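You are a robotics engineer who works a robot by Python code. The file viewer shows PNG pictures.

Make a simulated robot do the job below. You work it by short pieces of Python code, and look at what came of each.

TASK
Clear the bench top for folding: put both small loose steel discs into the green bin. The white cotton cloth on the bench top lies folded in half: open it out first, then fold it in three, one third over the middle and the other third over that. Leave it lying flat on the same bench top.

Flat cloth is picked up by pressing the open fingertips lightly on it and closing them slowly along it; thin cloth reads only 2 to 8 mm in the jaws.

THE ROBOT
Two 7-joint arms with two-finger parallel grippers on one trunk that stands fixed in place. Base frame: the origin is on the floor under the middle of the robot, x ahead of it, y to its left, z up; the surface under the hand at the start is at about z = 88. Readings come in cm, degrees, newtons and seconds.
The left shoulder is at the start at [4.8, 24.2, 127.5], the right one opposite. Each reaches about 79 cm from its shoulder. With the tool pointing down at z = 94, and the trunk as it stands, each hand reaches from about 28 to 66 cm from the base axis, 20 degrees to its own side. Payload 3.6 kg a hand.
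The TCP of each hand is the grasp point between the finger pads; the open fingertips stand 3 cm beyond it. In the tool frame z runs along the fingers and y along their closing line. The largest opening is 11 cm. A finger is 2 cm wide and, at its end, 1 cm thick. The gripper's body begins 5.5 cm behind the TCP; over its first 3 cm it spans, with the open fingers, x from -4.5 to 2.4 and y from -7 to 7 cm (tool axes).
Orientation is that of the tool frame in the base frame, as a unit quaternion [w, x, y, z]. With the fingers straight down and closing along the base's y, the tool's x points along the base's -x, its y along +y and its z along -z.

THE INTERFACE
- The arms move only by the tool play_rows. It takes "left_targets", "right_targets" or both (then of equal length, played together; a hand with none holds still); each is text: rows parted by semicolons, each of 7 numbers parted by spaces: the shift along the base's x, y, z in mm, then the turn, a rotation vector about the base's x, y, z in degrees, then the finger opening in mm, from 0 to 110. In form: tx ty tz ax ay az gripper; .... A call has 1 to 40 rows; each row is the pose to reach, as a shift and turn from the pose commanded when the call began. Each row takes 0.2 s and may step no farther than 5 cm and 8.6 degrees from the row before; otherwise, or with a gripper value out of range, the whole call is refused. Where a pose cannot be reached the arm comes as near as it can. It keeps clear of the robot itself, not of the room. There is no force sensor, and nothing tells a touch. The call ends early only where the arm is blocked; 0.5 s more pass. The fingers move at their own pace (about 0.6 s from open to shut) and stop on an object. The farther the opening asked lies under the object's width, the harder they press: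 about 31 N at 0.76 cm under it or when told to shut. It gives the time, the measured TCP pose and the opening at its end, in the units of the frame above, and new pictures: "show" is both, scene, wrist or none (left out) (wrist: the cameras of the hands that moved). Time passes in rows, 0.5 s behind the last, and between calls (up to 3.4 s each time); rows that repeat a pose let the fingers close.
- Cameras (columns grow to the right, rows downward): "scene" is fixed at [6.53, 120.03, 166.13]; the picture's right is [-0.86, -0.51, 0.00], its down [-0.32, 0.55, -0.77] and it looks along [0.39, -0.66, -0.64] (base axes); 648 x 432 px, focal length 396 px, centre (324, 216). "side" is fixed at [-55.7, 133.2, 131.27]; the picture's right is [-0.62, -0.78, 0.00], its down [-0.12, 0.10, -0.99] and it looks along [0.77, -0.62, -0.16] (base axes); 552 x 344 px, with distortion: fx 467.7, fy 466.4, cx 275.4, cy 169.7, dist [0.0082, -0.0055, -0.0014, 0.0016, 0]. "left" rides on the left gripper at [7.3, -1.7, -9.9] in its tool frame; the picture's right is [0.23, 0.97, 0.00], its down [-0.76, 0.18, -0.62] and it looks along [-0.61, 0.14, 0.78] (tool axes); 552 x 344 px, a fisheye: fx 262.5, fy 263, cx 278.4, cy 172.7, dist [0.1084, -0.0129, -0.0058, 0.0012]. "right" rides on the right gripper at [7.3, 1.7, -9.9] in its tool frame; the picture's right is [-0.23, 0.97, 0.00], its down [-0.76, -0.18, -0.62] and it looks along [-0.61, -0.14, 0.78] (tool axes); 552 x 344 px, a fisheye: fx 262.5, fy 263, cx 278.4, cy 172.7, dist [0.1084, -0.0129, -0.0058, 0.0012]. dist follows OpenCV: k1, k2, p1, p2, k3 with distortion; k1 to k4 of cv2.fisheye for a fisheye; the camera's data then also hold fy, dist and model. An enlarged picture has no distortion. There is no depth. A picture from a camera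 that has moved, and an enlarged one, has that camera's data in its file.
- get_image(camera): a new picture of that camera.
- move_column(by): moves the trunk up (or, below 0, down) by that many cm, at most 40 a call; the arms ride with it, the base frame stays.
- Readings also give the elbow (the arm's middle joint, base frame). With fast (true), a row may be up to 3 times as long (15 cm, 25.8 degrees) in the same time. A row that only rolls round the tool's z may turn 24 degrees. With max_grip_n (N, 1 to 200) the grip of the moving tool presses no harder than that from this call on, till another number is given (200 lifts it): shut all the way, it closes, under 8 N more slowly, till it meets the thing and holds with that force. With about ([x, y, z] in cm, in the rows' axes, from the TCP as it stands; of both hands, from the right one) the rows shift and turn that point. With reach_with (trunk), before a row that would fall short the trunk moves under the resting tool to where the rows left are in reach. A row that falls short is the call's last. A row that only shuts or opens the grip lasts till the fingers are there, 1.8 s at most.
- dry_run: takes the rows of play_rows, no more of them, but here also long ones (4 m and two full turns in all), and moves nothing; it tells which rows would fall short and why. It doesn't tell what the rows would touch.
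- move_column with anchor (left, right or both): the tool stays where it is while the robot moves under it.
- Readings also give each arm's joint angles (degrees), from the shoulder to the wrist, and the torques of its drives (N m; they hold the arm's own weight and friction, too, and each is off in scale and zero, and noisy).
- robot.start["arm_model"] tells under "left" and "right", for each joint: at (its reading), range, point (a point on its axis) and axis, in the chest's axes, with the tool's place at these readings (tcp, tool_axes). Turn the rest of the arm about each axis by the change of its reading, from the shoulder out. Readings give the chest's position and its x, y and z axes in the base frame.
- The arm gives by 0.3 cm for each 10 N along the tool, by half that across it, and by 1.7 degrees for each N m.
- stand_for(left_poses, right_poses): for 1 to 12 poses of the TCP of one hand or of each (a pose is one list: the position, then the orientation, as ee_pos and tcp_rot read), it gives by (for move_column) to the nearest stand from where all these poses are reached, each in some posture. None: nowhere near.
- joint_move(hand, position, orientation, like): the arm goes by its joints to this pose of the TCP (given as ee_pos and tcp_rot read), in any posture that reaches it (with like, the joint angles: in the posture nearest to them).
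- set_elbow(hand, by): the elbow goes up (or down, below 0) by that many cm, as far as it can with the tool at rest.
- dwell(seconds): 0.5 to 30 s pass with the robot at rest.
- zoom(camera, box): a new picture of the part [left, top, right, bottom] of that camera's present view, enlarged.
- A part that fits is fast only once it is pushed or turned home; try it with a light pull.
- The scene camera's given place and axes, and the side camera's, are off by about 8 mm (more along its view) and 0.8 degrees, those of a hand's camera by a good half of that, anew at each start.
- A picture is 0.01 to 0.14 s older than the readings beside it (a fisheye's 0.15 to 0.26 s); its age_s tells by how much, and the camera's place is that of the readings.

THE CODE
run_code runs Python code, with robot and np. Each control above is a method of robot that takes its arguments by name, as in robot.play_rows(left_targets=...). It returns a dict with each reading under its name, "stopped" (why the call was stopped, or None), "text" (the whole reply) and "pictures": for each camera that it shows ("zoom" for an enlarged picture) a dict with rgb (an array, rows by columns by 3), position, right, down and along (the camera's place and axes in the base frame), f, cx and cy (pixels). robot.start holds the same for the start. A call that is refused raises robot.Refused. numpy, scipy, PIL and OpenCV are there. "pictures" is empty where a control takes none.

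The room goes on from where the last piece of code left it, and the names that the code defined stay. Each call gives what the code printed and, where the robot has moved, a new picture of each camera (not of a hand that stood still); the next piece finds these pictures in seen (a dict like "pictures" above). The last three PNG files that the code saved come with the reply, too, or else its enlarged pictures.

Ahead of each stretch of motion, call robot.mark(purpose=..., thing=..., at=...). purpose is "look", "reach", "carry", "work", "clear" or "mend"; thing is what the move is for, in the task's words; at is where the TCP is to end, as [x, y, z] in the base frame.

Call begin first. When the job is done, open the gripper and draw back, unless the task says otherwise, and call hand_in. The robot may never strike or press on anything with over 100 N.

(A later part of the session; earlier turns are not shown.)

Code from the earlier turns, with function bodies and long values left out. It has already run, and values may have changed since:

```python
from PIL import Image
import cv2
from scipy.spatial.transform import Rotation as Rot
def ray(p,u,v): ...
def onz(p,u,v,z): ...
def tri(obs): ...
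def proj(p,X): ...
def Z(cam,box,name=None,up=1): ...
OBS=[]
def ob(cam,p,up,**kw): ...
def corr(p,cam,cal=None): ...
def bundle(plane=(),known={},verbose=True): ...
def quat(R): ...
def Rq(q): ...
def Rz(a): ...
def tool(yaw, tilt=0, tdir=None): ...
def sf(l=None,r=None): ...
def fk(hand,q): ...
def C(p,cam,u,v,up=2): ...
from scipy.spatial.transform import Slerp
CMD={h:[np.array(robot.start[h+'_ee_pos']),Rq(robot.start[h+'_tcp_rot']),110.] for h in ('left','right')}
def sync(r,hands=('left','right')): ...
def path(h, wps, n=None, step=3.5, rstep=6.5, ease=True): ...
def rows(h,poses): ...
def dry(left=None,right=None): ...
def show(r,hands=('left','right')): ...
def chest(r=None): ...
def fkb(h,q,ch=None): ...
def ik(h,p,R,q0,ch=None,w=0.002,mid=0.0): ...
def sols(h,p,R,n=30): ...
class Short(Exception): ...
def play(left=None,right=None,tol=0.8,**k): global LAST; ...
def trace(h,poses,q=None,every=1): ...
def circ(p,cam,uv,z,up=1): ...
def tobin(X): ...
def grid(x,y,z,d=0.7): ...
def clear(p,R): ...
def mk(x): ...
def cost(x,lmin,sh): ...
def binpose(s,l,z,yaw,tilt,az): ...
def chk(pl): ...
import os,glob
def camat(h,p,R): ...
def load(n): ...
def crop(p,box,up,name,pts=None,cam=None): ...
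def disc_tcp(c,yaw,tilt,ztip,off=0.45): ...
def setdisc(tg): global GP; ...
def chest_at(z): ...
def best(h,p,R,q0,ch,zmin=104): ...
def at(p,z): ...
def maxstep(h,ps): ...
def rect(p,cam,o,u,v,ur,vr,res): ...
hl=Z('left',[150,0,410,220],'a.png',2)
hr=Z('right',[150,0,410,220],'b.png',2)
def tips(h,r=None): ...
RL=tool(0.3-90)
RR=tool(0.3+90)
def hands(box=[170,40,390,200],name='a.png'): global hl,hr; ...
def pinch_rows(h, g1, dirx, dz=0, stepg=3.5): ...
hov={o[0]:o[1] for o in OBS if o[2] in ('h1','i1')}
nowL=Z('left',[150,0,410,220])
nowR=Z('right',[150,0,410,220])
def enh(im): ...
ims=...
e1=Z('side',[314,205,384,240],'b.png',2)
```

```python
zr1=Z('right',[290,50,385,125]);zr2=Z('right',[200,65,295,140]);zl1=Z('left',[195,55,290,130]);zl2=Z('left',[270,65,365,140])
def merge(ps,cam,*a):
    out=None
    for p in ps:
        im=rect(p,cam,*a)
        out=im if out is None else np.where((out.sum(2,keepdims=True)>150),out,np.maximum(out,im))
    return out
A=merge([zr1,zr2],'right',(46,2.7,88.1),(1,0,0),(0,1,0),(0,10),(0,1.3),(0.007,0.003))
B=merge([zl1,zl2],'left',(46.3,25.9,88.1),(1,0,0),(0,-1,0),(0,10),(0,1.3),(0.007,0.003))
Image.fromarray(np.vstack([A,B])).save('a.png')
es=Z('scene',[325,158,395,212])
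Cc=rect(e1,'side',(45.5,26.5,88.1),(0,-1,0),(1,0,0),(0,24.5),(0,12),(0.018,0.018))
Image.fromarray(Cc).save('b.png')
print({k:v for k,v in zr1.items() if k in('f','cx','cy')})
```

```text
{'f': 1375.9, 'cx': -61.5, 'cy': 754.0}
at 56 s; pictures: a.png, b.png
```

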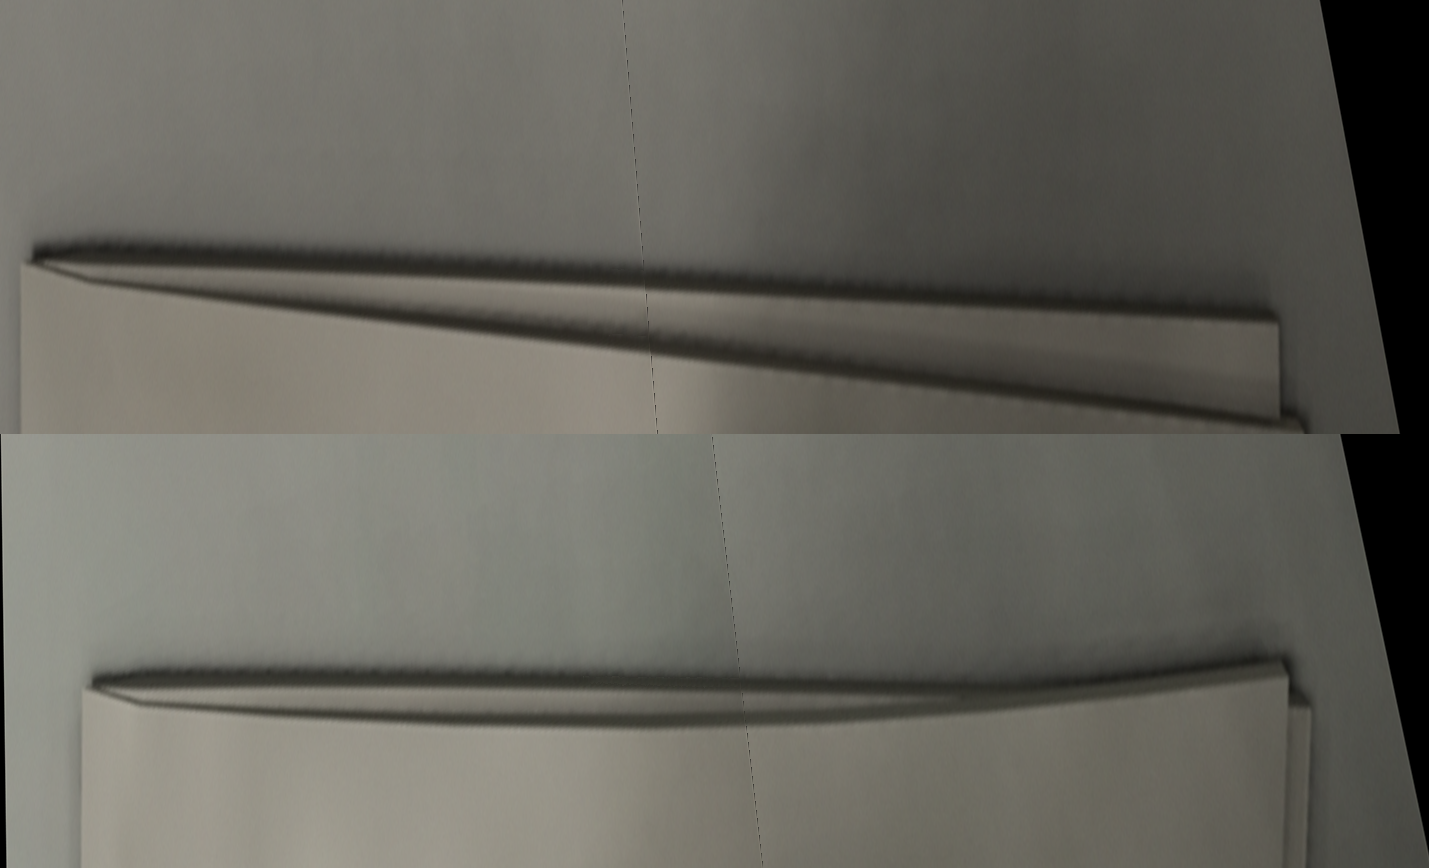

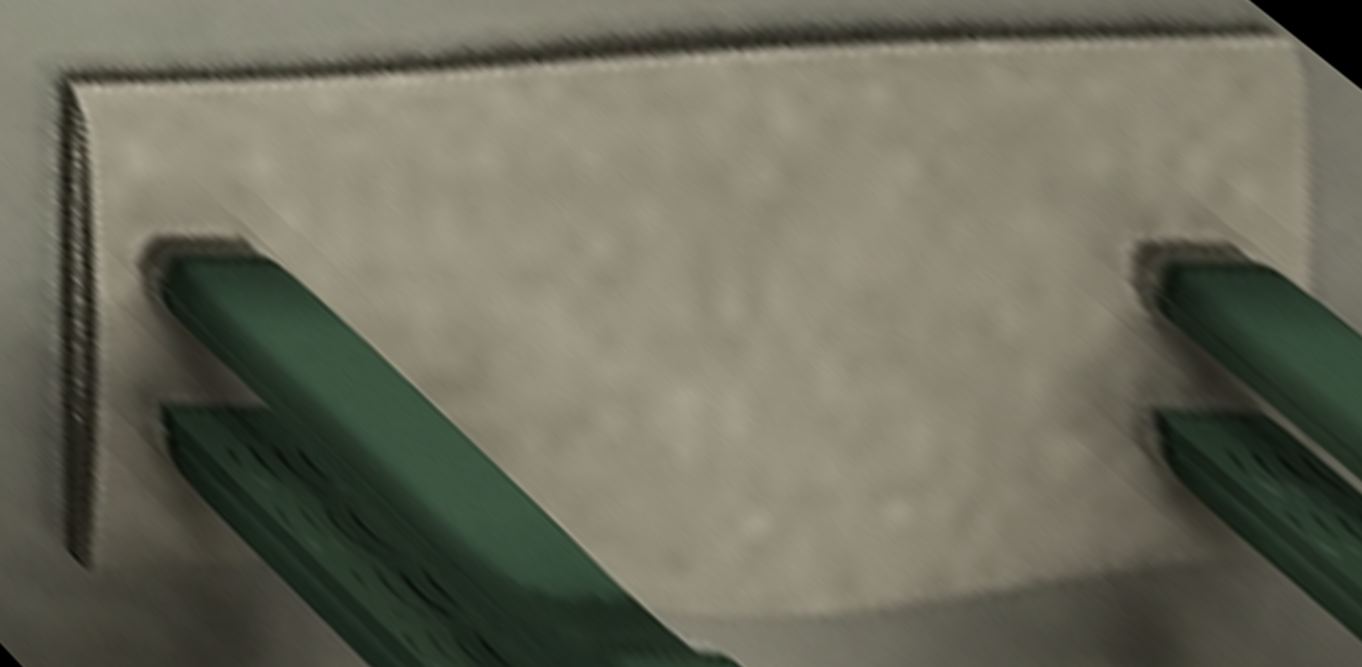

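```python
from scipy.ndimage import gaussian_filter1d,gaussian_filter
def edge(img,x0,x1,y0,y1,sign=1):
    g=gaussian_filter(img.astype(float).mean(2),(1.5,3));d=sign*np.gradient(g,axis=0);ys=[]
    for x in range(x0,x1):
        col=d[y0:y1,x];pk=[i for i in range(1,len(col)-1) if col[i]>=col[i-1] and col[i]>col[i+1] and col[i]>0.55*col.max()]
        i=pk[-1] if pk else 1;den=col[i-1]-2*col[i]+col[i+1];ys.append(y0+i+(0.5*(col[i-1]-col[i+1])/den if den else 0))
    return np.array(ys)
def plot(curves,name,W=1400,H=300):
    im=np.full((H*len(curves),W,3),255,np.uint8)
    for k,(x,y,lo,hi) in enumerate(curves):
        xs=(x-x.min())/(x.max()-x.min())*(W-1);yy=k*H+(H-1)*(1-(np.clip(y,lo,hi)-lo)/(hi-lo))
        for t in np.arange(np.ceil(x.min()),x.max()):
            u=int((t-x.min())/(x.max()-x.min())*(W-1));cv2.line(im,(u,k*H),(u,k*H+H),(210,210,210));cv2.putText(im,'%d'%t,(u+2,k*H+14),0,0.5,(0,0,0))
        cv2.polylines(im,[np.column_stack([xs,yy]).astype(np.int32)],False,(200,0,0),1);cv2.line(im,(0,k*H),(W,k*H),(0,0,0))
    Image.fromarray(im).save(name)
yB=edge(B,100,1280,225,310)*0.003;xB=(np.arange(100,1280)-84)*0.007
yA=edge(A,40,1270,255,430)*0.003;xA=(np.arange(40,1270)-22)*0.007
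sl=lambda y,dx,s:gaussian_filter1d(y,s,order=1,mode='nearest')/dx
plot([(xB,sl(yB,.007,18),-0.1,0.1),(xA,sl(yA,.007,18),0.02,0.1)],'a.png')
```

```text
at 56 s; pictures: a.png
```

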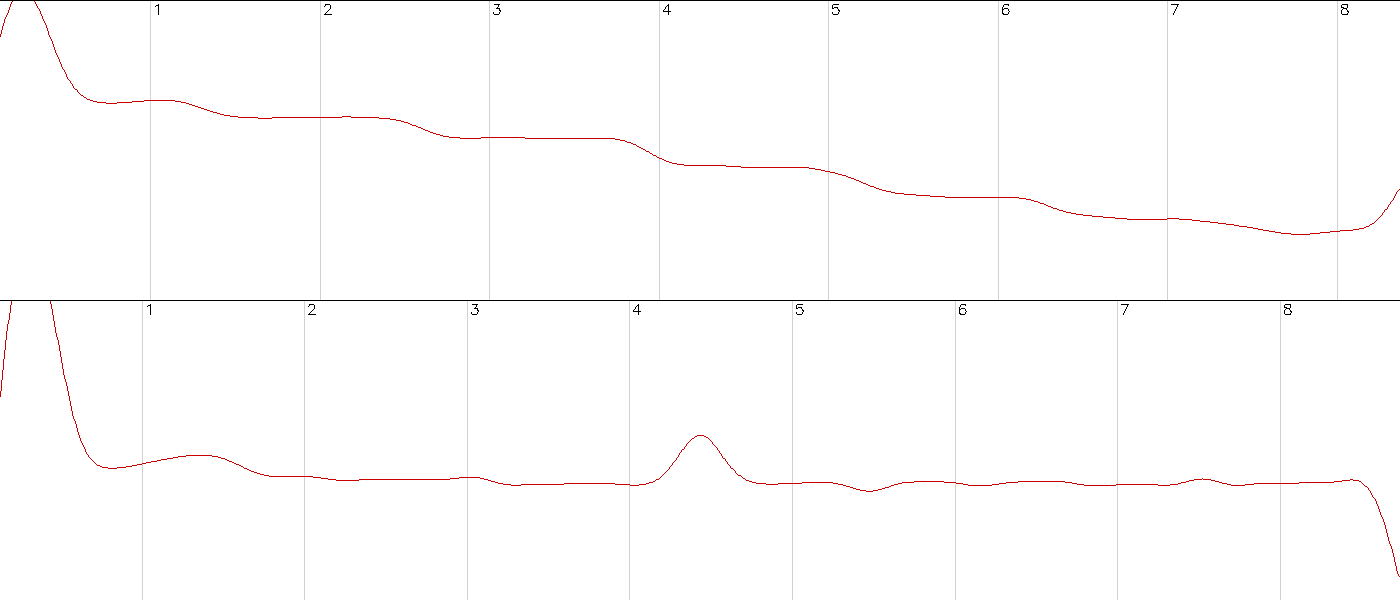

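```python
zl3=Z('left',[165,75,240,150]);zl4=Z('left',[160,140,230,210]);zr3=Z('right',[340,65,415,140]);zr4=Z('right',[340,130,415,205])
cur=[]
for p,cam,o,u in [(zl3,'left',(46,25.4,88.1),(0,-1,0)),(zl4,'left',(46,25.4,88.1),(0,-1,0)),(zr3,'right',(45.5,3,88.1),(0,1,0)),(zr4,'right',(45.5,3,88.1),(0,1,0))]:
    cur.append(rect(p,cam,o,u,(1,0,0),(0,11),(0,2),(0.008,0.008)))
Image.fromarray(np.vstack(cur)).save('a.png')
```

```text
at 56 s; pictures: a.png
```

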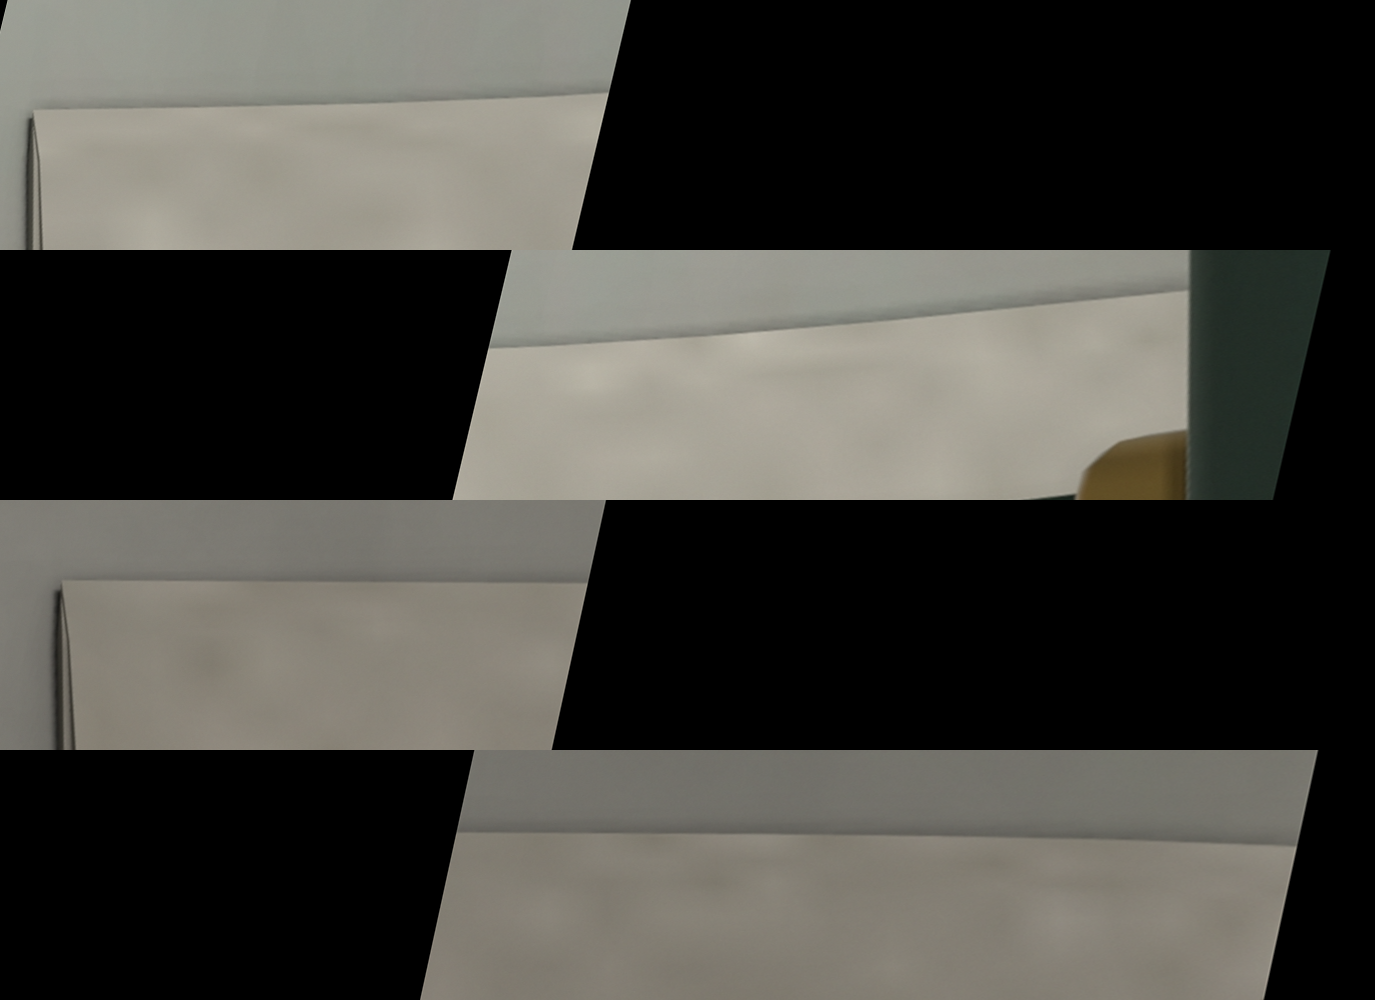

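```python
cv=[]
for im,(x0,x1),y0,off,rng_ in zip(cur,[(45,595),(500,1180),(75,580),(465,1290)],[(70,120),(25,110),(65,95),(70,110)],[34,34,63,63],[(-0.08,0.01),(-0.13,-0.02),(-0.02,0.03),(-0.01,0.06)]):
    y=edge(im,x0,x1,*y0)*0.008;cv.append(((np.arange(x0,x1)-off)*0.008,sl(y,.008,14),*rng_))
plot(cv,'a.png',H=240)
```

```text
at 56 s; pictures: a.png
```

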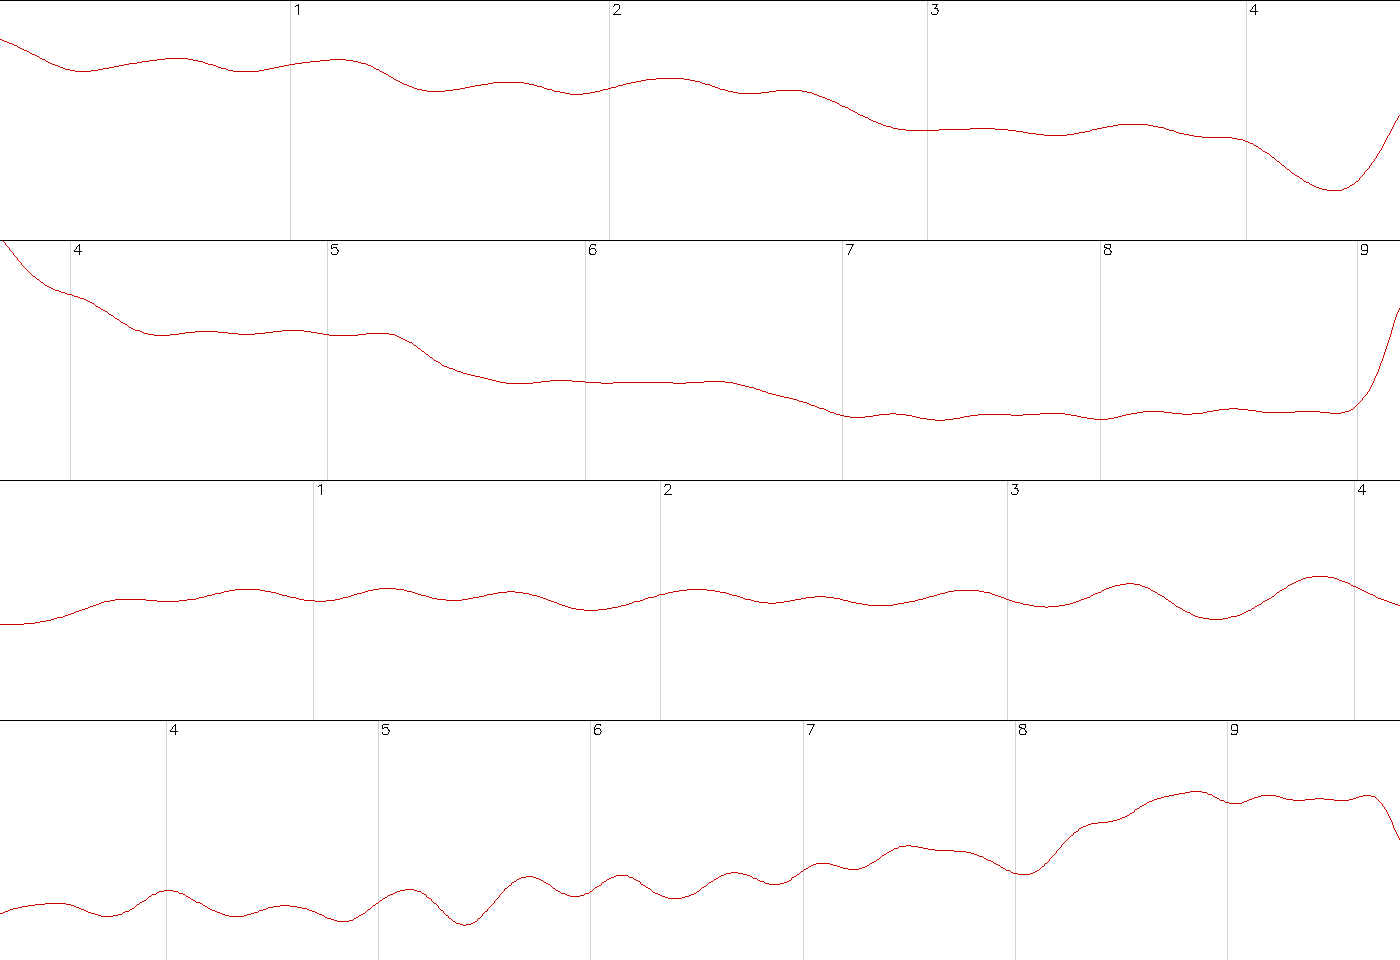

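```python
robot.mark(purpose='mend',thing='white cotton cloth',at=[51.3,23.4,92.3])
pl=path('left',[(CMD['left'][0]+[0,0,0.8],RL,17),((51.3,23.4,92.4),RL,108)],n=4,ease=False)
pr=path('right',[(CMD['right'][0]+[0,0,0.8],RR,17),((51.3,5.75,92.4),RR,108)],n=4,ease=False)
pl=[(p,R,g) for (p,R,_),g in zip(pl,(17,17,17,108))];pr=[(p,R,g) for (p,R,_),g in zip(pr,(17,17,17,108))]
r=play(pl,pr)
def top(xr=(38,62),yr=(0,29),res=0.03,z=88.2,name='t.png',cams=('left','right','scene')):
    out=[]
    for cam in cams:
        p=Z(cam,{'left':[90,0,470,260],'right':[90,0,470,260],'scene':[300,150,410,225],'side':[290,195,410,250]}[cam])
        im=rect(p,cam,(xr[1],yr[1],z),(0,-1,0),(-1,0,0),(0,yr[1]-yr[0]),(0,xr[1]-xr[0]),(res,res)).copy()
        for x in range(int(xr[0]),int(xr[1])+1,2):
            v=int((xr[1]-x)/res);cv2.line(im,(0,v),(8,v),(255,255,0));cv2.putText(im,str(x),(10,v+4),0,0.4,(255,255,0))
        for y in range(int(yr[0]),int(yr[1])+1,2):
            u=int((yr[1]-y)/res);cv2.line(im,(u,0),(u,8),(255,255,0));cv2.putText(im,str(y),(u-6,20),0,0.4,(255,255,0))
        out.append(im)
    Image.fromarray(np.hstack(out)).save(name)
e1=Z('side',[314,205,384,240],'b.png',2)
hands([130,20,430,200])
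```

```text
t 57.5 stopped None
left [51.33 23.37 92.36] err [ 0.03 -0.03 -0.04] rot [ 0.16 -0.32  0.75] w 10.74 elbow [33.23, 44.84, 106.31] 
  q [90.3, 47.3, -71.1, 105.5, 128.3, -126.4, 11.8] tau [11.74, 1.28, 7.04, -0.12, 0.03, 0.04, -0.1]
right [51.17  5.63 92.59] err [-0.13 -0.12  0.19] rot [-0.24  0.08  0.35] w 10.81 elbow [41.04, -21.49, 114.02] 
  q [110.7, 0.0, -98.1, 76.3, -112.2, 101.5, 133.3] tau [16.99, 2.13, 6.92, -1.5, -0.05, -0.21, 0.06]
["left joints allow a turn about the tool's z of: [210.0, -190.0]", "right joints allow a turn about the tool's z of: [40.0, -300.0]"]
chest [8.2, 0.02, 110.78]
at 58 s; pictures: scene, right, left, side, b.png, a.png
```

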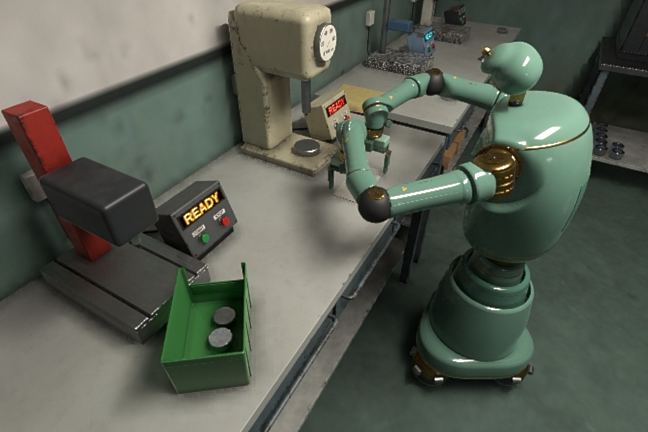

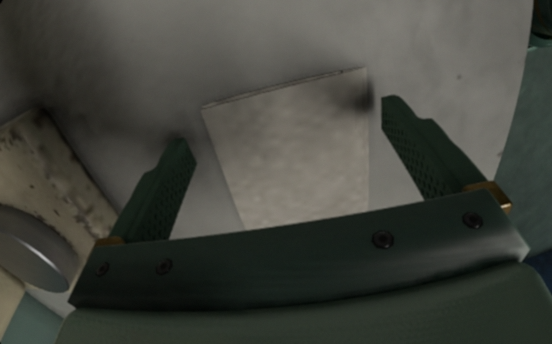

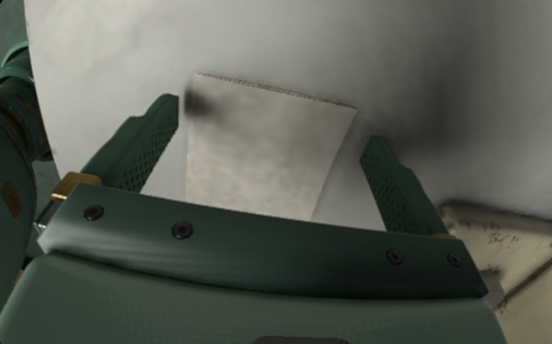

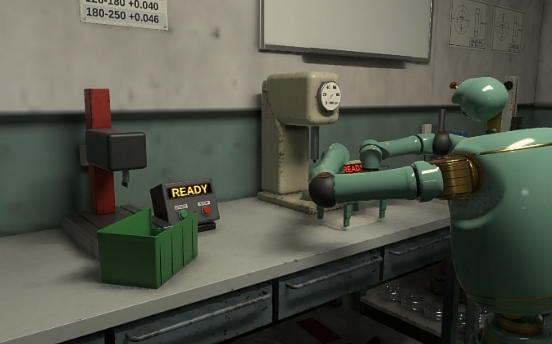

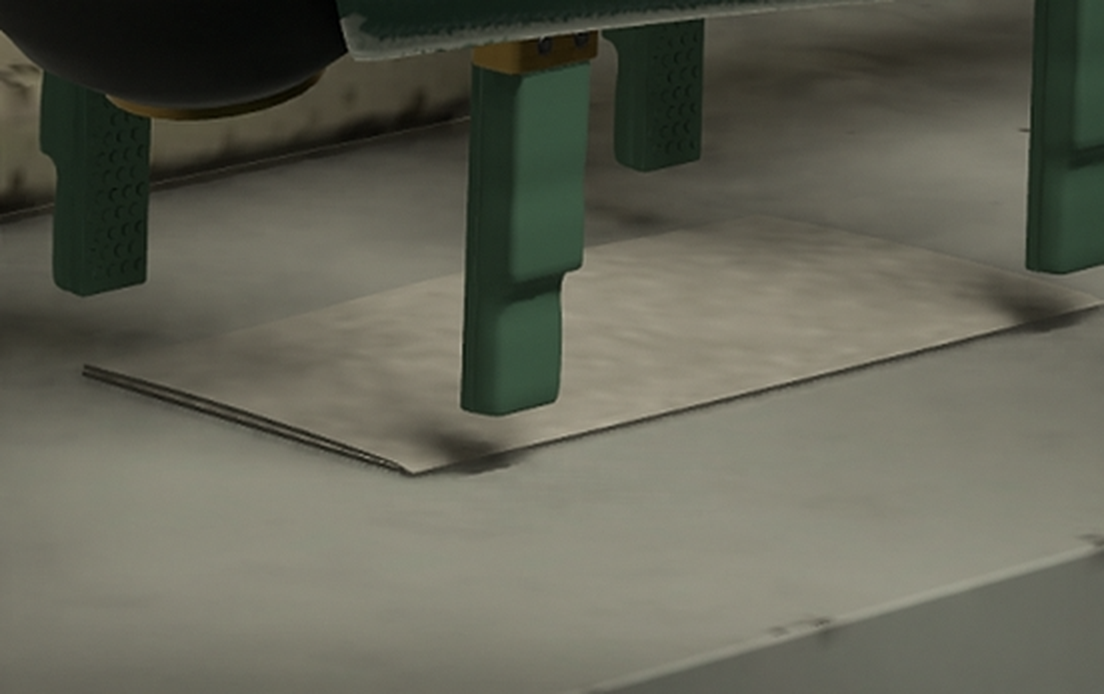

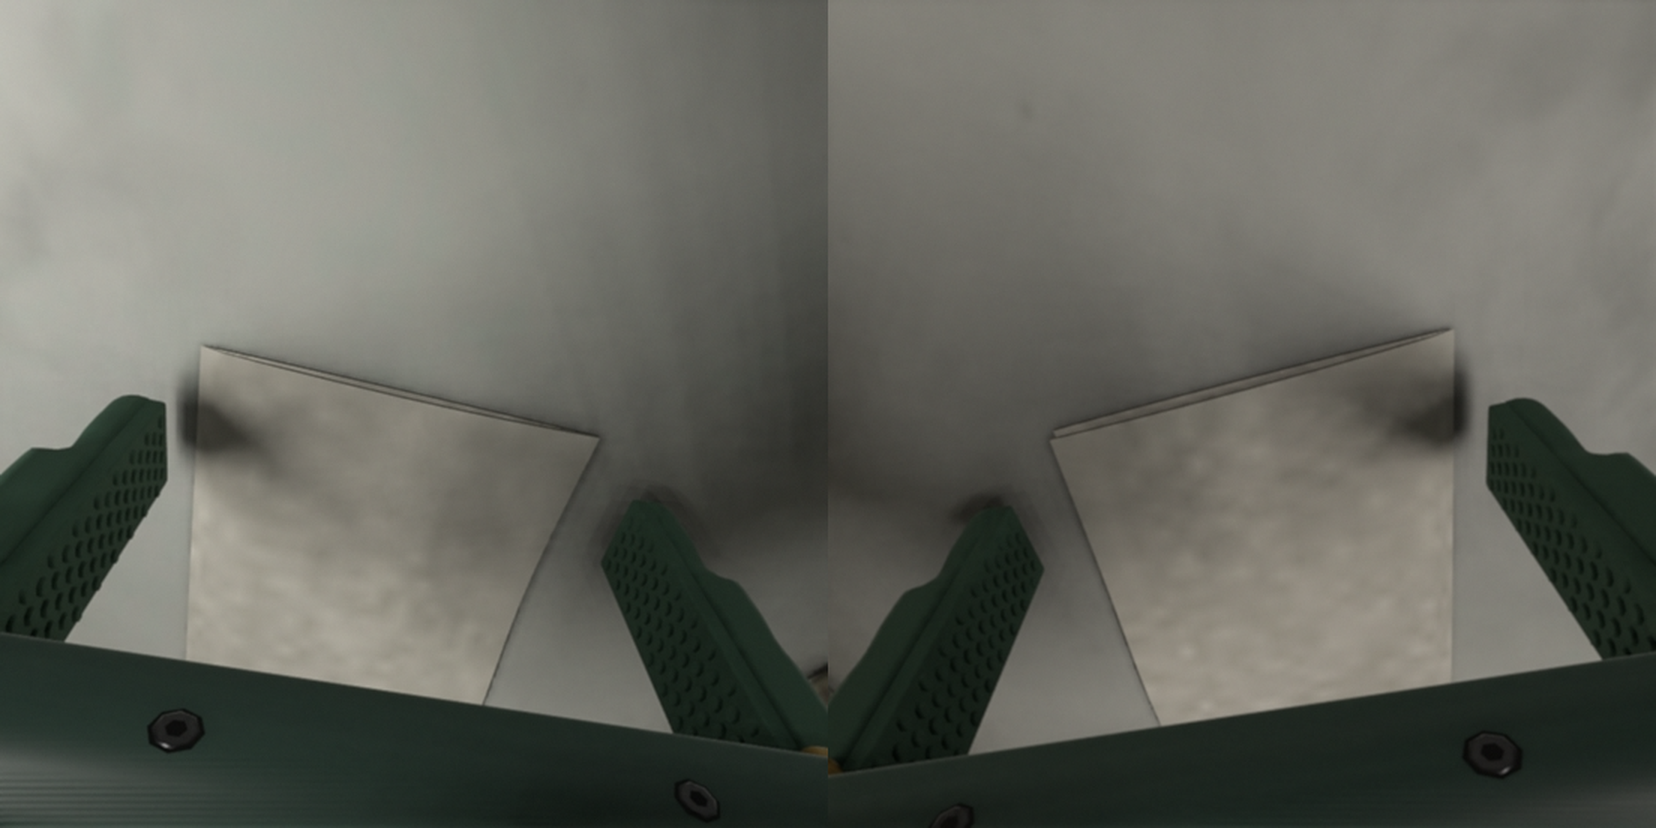

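```python
def hp(h,u,v,z): # point from the last hands() picture
    return onz(*C(hl if h=='left' else hr,h,u-(828 if h=='right' else 0),v,1.5),z)
cs=dict(NL=hp('left',202,346,88.1),FL=hp('left',599,437,88.3),NR=hp('right',1454,330,88.1),FR=hp('right',1050,439,88.3));print(cs)
def Ry(a): return Rot.from_euler('y',a,degrees=True).as_matrix()
RL2=Ry(-1.2)@tool(-90);RR2=Ry(-1.7)@tool(90)
xl=cs['NL'][0]-0.35+5.4-0.08;xr=cs['NR'][0]-0.35+5.4-0.08+0.1
print(xl,xr)
robot.mark(purpose='reach',thing='white cotton cloth',at=[float(xl),23.2,91.1])
pl=path('left',[((xl,23.2,91.1),RL2,108)],n=3);pr=path('right',[((xr,5.8,91.0),RR2,108)],n=3)
r=play(pl,pr)
def tipz(r=None):
    for h in ('left','right'):
        t=tips(h,r);print(h,'tips',(t[0]+t[1])/2,(t[2]+t[3])/2)
tipz()
hands([130,20,430,200]);e1=Z('side',[314,205,384,240],'b.png',2)
```

```text
{'NL': array([46.33, 25.25, 88.1 ]), 'FL': array([55.82, 25.39, 88.3 ]), 'NR': array([45.98,  3.34, 88.1 ]), 'FR': array([55.56,  3.75, 88.3 ])}
51.30328903287521 51.048291351483265
t 58.4 stopped None
left [51.28 23.05 91.17] err [-0.02 -0.15  0.07] rot [ 0.16 -0.26  0.33] w 10.74 elbow [32.99, 44.87, 105.27] 
  q [87.9, 47.2, -70.3, 106.3, 124.7, -124.7, 10.5] tau [10.79, 0.6, 6.18, -0.32, -0.12, 0.24, -0.07]
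right [50.82  5.68 91.19] err [-0.23 -0.12  0.19] rot [-0.25  0.16  0.16] w 10.8 elbow [41.17, -21.59, 112.98] 
  q [109.5, 0.3, -98.7, 78.4, -114.1, 99.6, 136.6] tau [15.15, 2.27, 6.13, -0.1, 0.06, -0.1, 0.12]
["left joints allow a turn about the tool's z of: [200.0, -190.0]", "right joints allow a turn about the tool's z of: [40.0, -310.0]"]
chest [8.17, 0.01, 110.79]
left tips [45.91 23.03 88.03] [56.8  23.09 88.31]
right tips [56.38  5.68 88.34] [45.42  5.65 88.04]
at 58 s; pictures: scene, right, left, side, a.png, b.png
```

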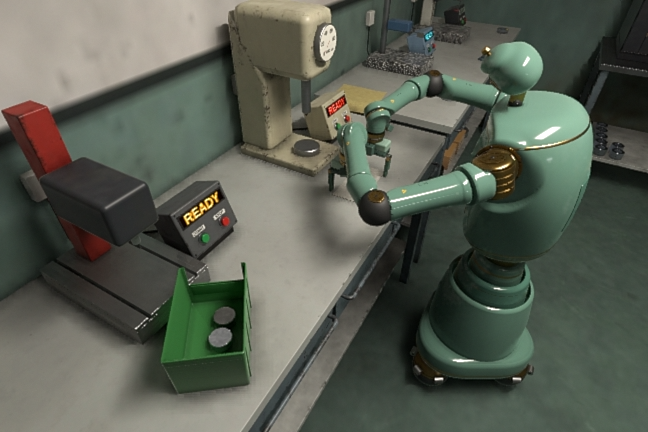

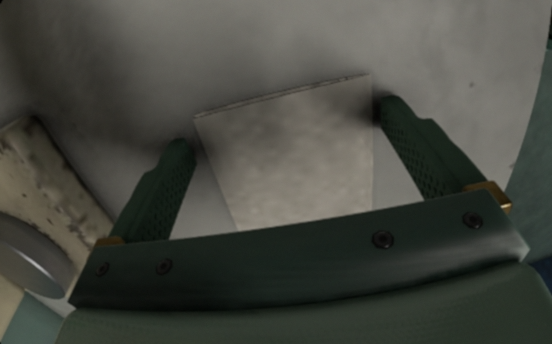

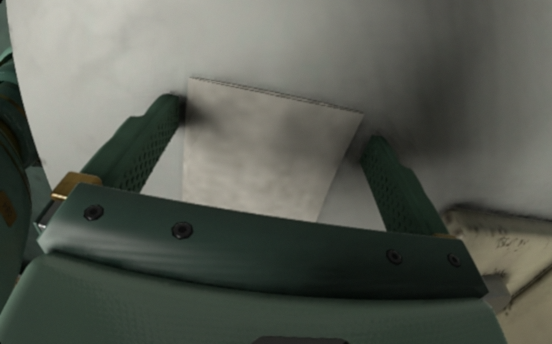

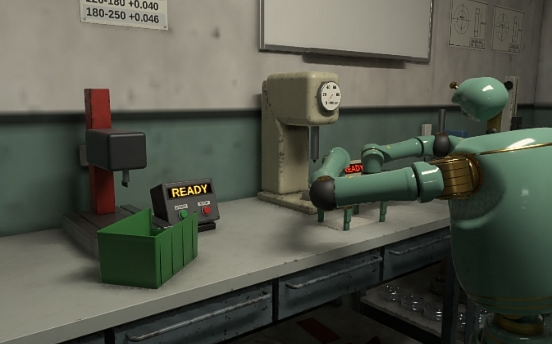

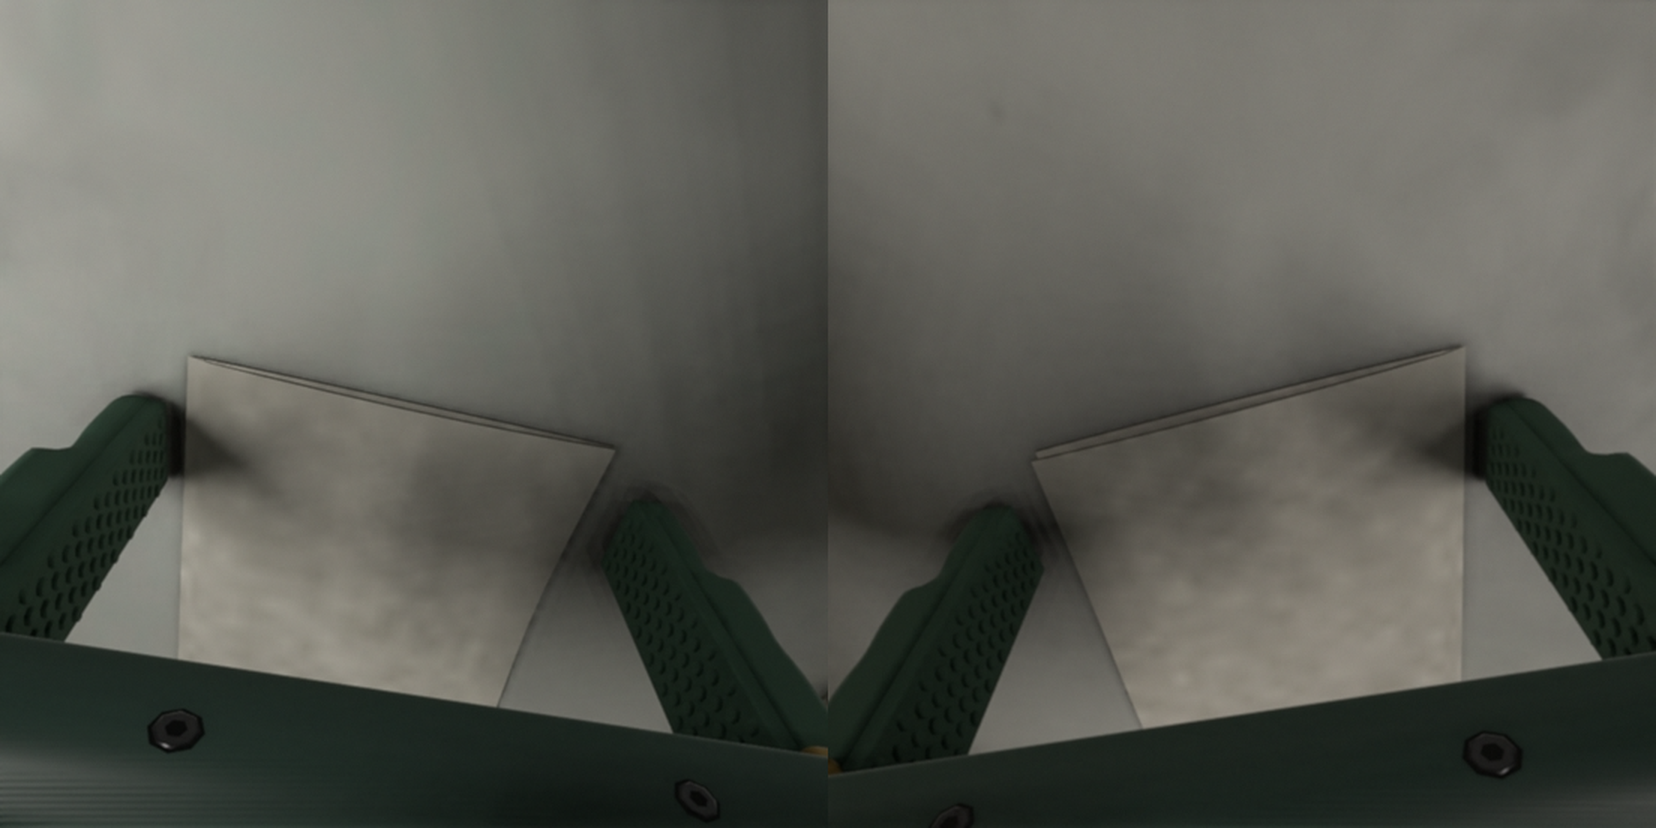

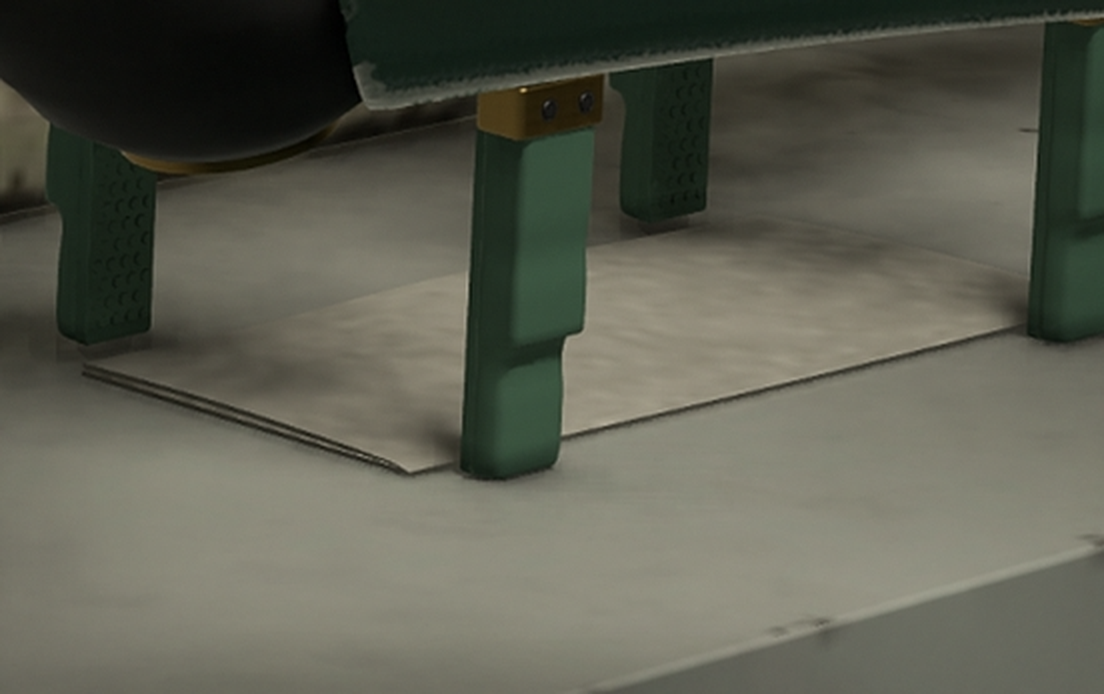

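```python
robot.mark(purpose='work',thing='white cotton cloth',at=[50.7,23.2,91.1])
def crow(h,dp,R1,g1,n):
    p0,Ra,g0=CMD[h];sl_=Slerp([0,1],Rot.from_matrix([Ra,R1]))
    return [(p0+np.array(dp)*i/n,sl_(i/n).as_matrix(),g0+(g1-g0)*i/n) for i in range(1,n+1)]
r=play(crow('left',(-0.55,0,-0.03),Ry(-1.05)@tool(-90),87,6),crow('right',(-0.4,0,0),Ry(-1.5)@tool(90),87,6))
tipz()
hands([130,20,430,200]);e1=Z('side',[314,205,384,240],'b.png',2)
```

```text
t 60.3 stopped None
left [50.83 23.05 91.12] err [ 0.08 -0.15  0.05] rot [ 0.16 -0.41  0.33] w 8.58 elbow [32.46, 45.5, 105.1] 
  q [87.9, 47.8, -70.5, 107.7, 124.7, -124.4, 11.2] tau [11.13, -0.49, 6.23, 0.36, 0.52, 0.41, -0.04]
right [50.64  5.62 91.18] err [-0.01 -0.18  0.18] rot [-0.08  0.12 -0.16] w 8.6 elbow [41.47, -21.56, 113.25] 
  q [109.4, 0.7, -98.5, 79.4, -114.3, 99.5, 137.5] tau [16.45, 1.36, 6.59, -0.12, 0.2, -0.12, 0.21]
["left joints allow a turn about the tool's z of: [200.0, -170.0]", "right joints allow a turn about the tool's z of: [60.0, -310.0]"]
chest [8.2, 0.01, 110.78]
left tips [46.54 23.03 88.01] [55.27 23.08 88.23]
right tips [55.09  5.6  88.29] [46.33  5.63 88.08]
at 60 s; pictures: scene, right, left, side, a.png, b.png
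```

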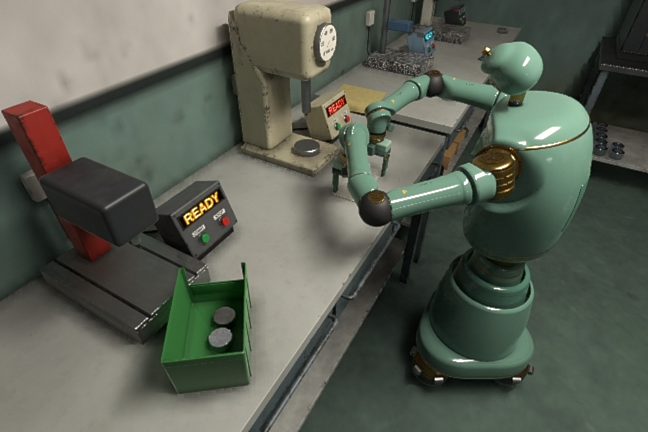

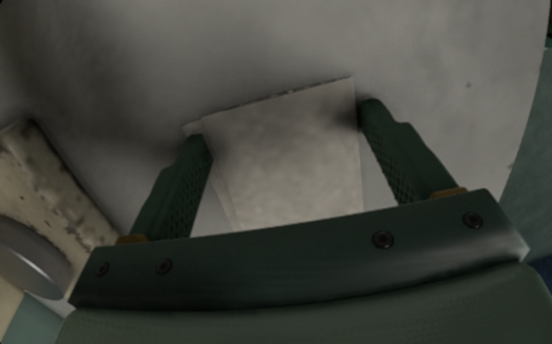

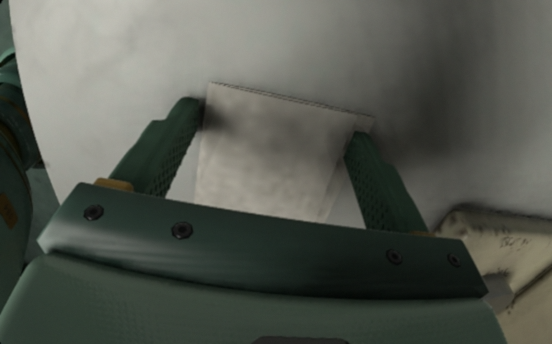

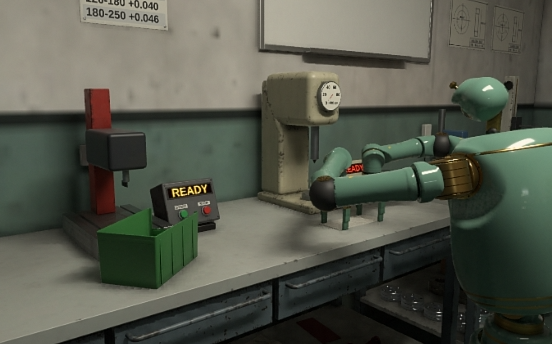

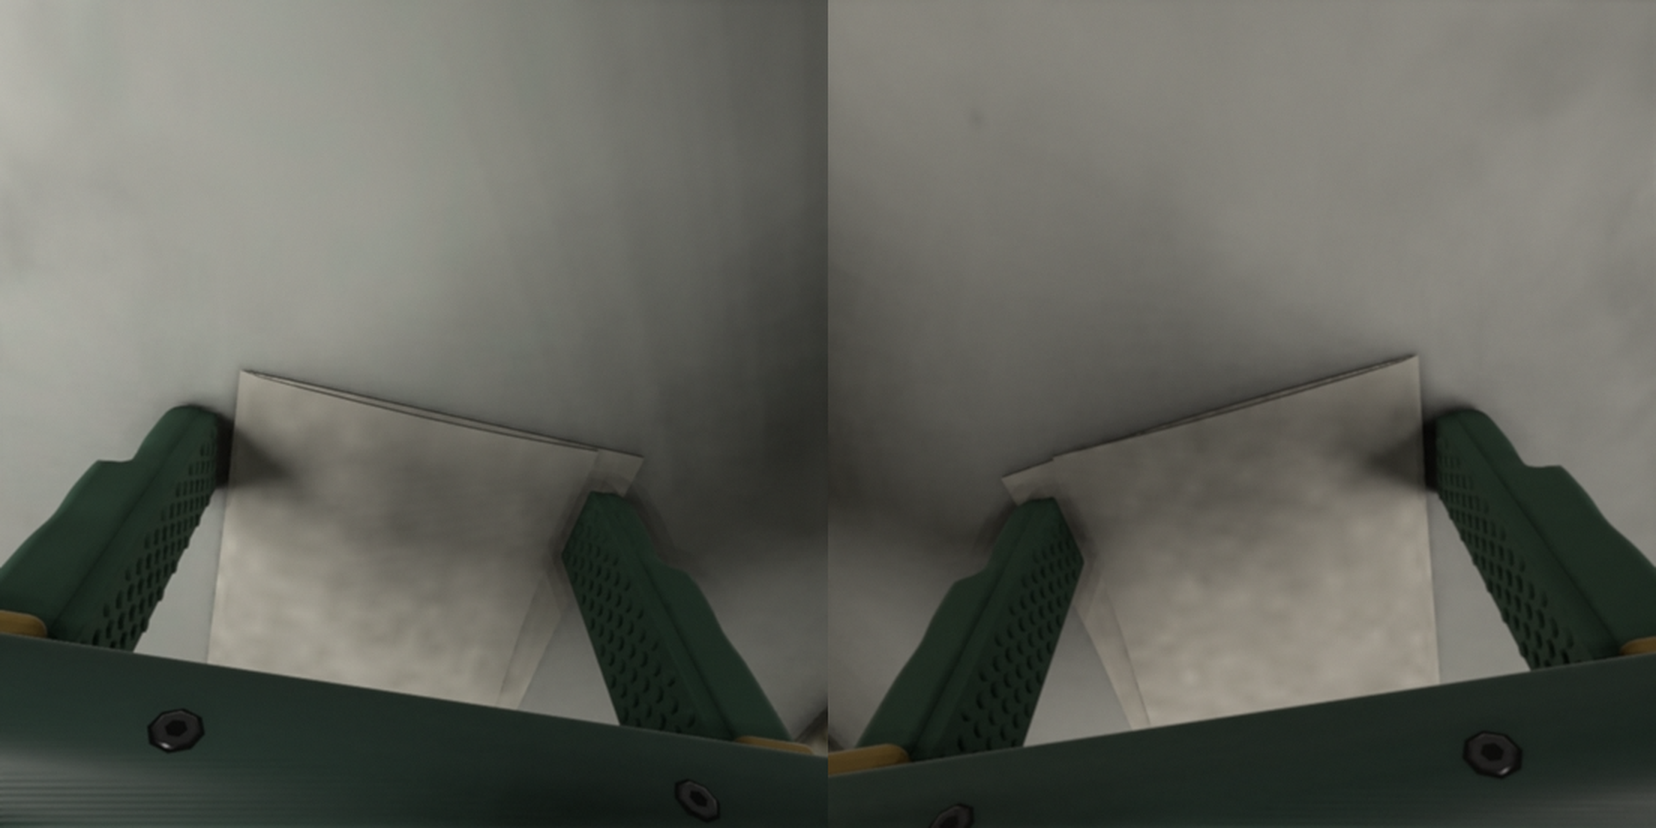

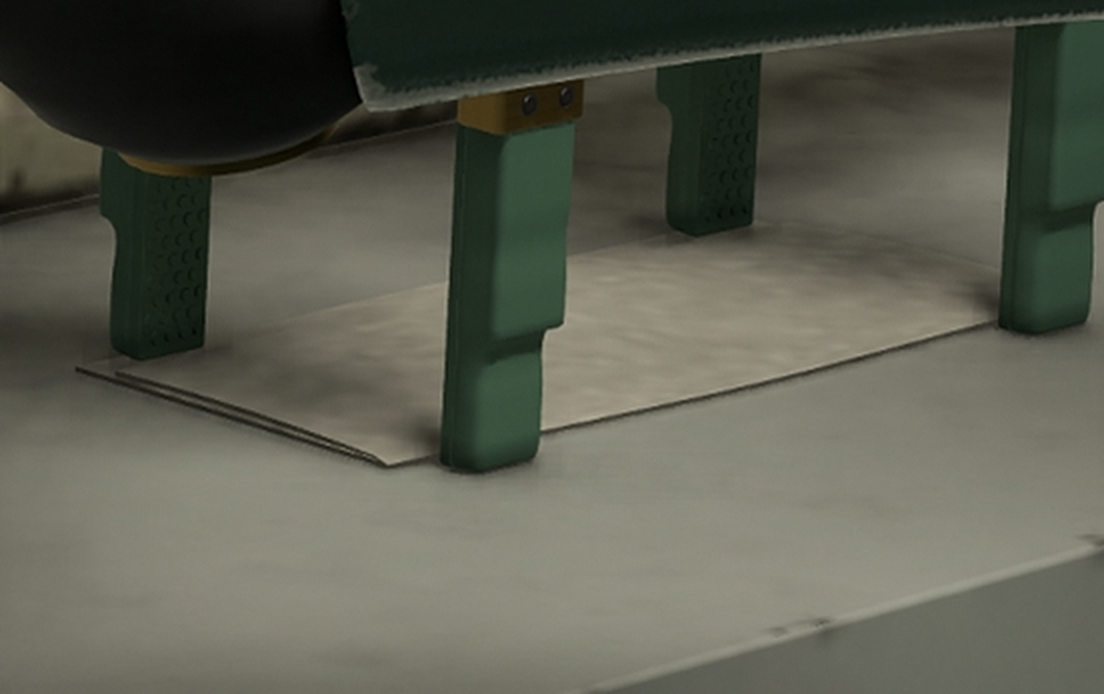

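```python
r=play(crow('left',(-1.0,0,0.04),Ry(-1.7)@tool(-90),66,6),crow('right',(-1.0,0,0.02),Ry(-2.0)@tool(90),66,6))
tipz()
hands([130,20,430,200]);e1=Z('side',[314,205,384,240],'b.png',2)
```

```text
t 61.9 stopped None
left [49.71 23.21 91.17] err [-0.04  0.01  0.06] rot [ 0.07 -0.33  0.49] w 6.49 elbow [31.95, 46.16, 105.31] 
  q [87.7, 49.2, -70.7, 110.9, 124.4, -123.7, 12.5] tau [10.03, 1.66, 6.26, 0.63, 0.27, 0.16, -0.11]
right [49.7   5.66 91.14] err [ 0.05 -0.14  0.12] rot [-0.24  0.14 -0.  ] w 6.5 elbow [41.29, -22.04, 113.58] 
  q [109.5, 1.3, -98.3, 82.5, -114.9, 99.4, 140.0] tau [15.84, 1.97, 6.57, -0.37, 0.17, -0.06, 0.11]
["left joints allow a turn about the tool's z of: [210.0, -170.0]", "right joints allow a turn about the tool's z of: [50.0, -310.0]"]
chest [8.2, 0.01, 110.78]
left tips [46.49 23.19 88.05] [53.14 23.24 88.29]
right tips [53.13  5.65 88.25] [46.47  5.65 88.03]
at 62 s; pictures: scene, right, left, side, a.png, b.png
```

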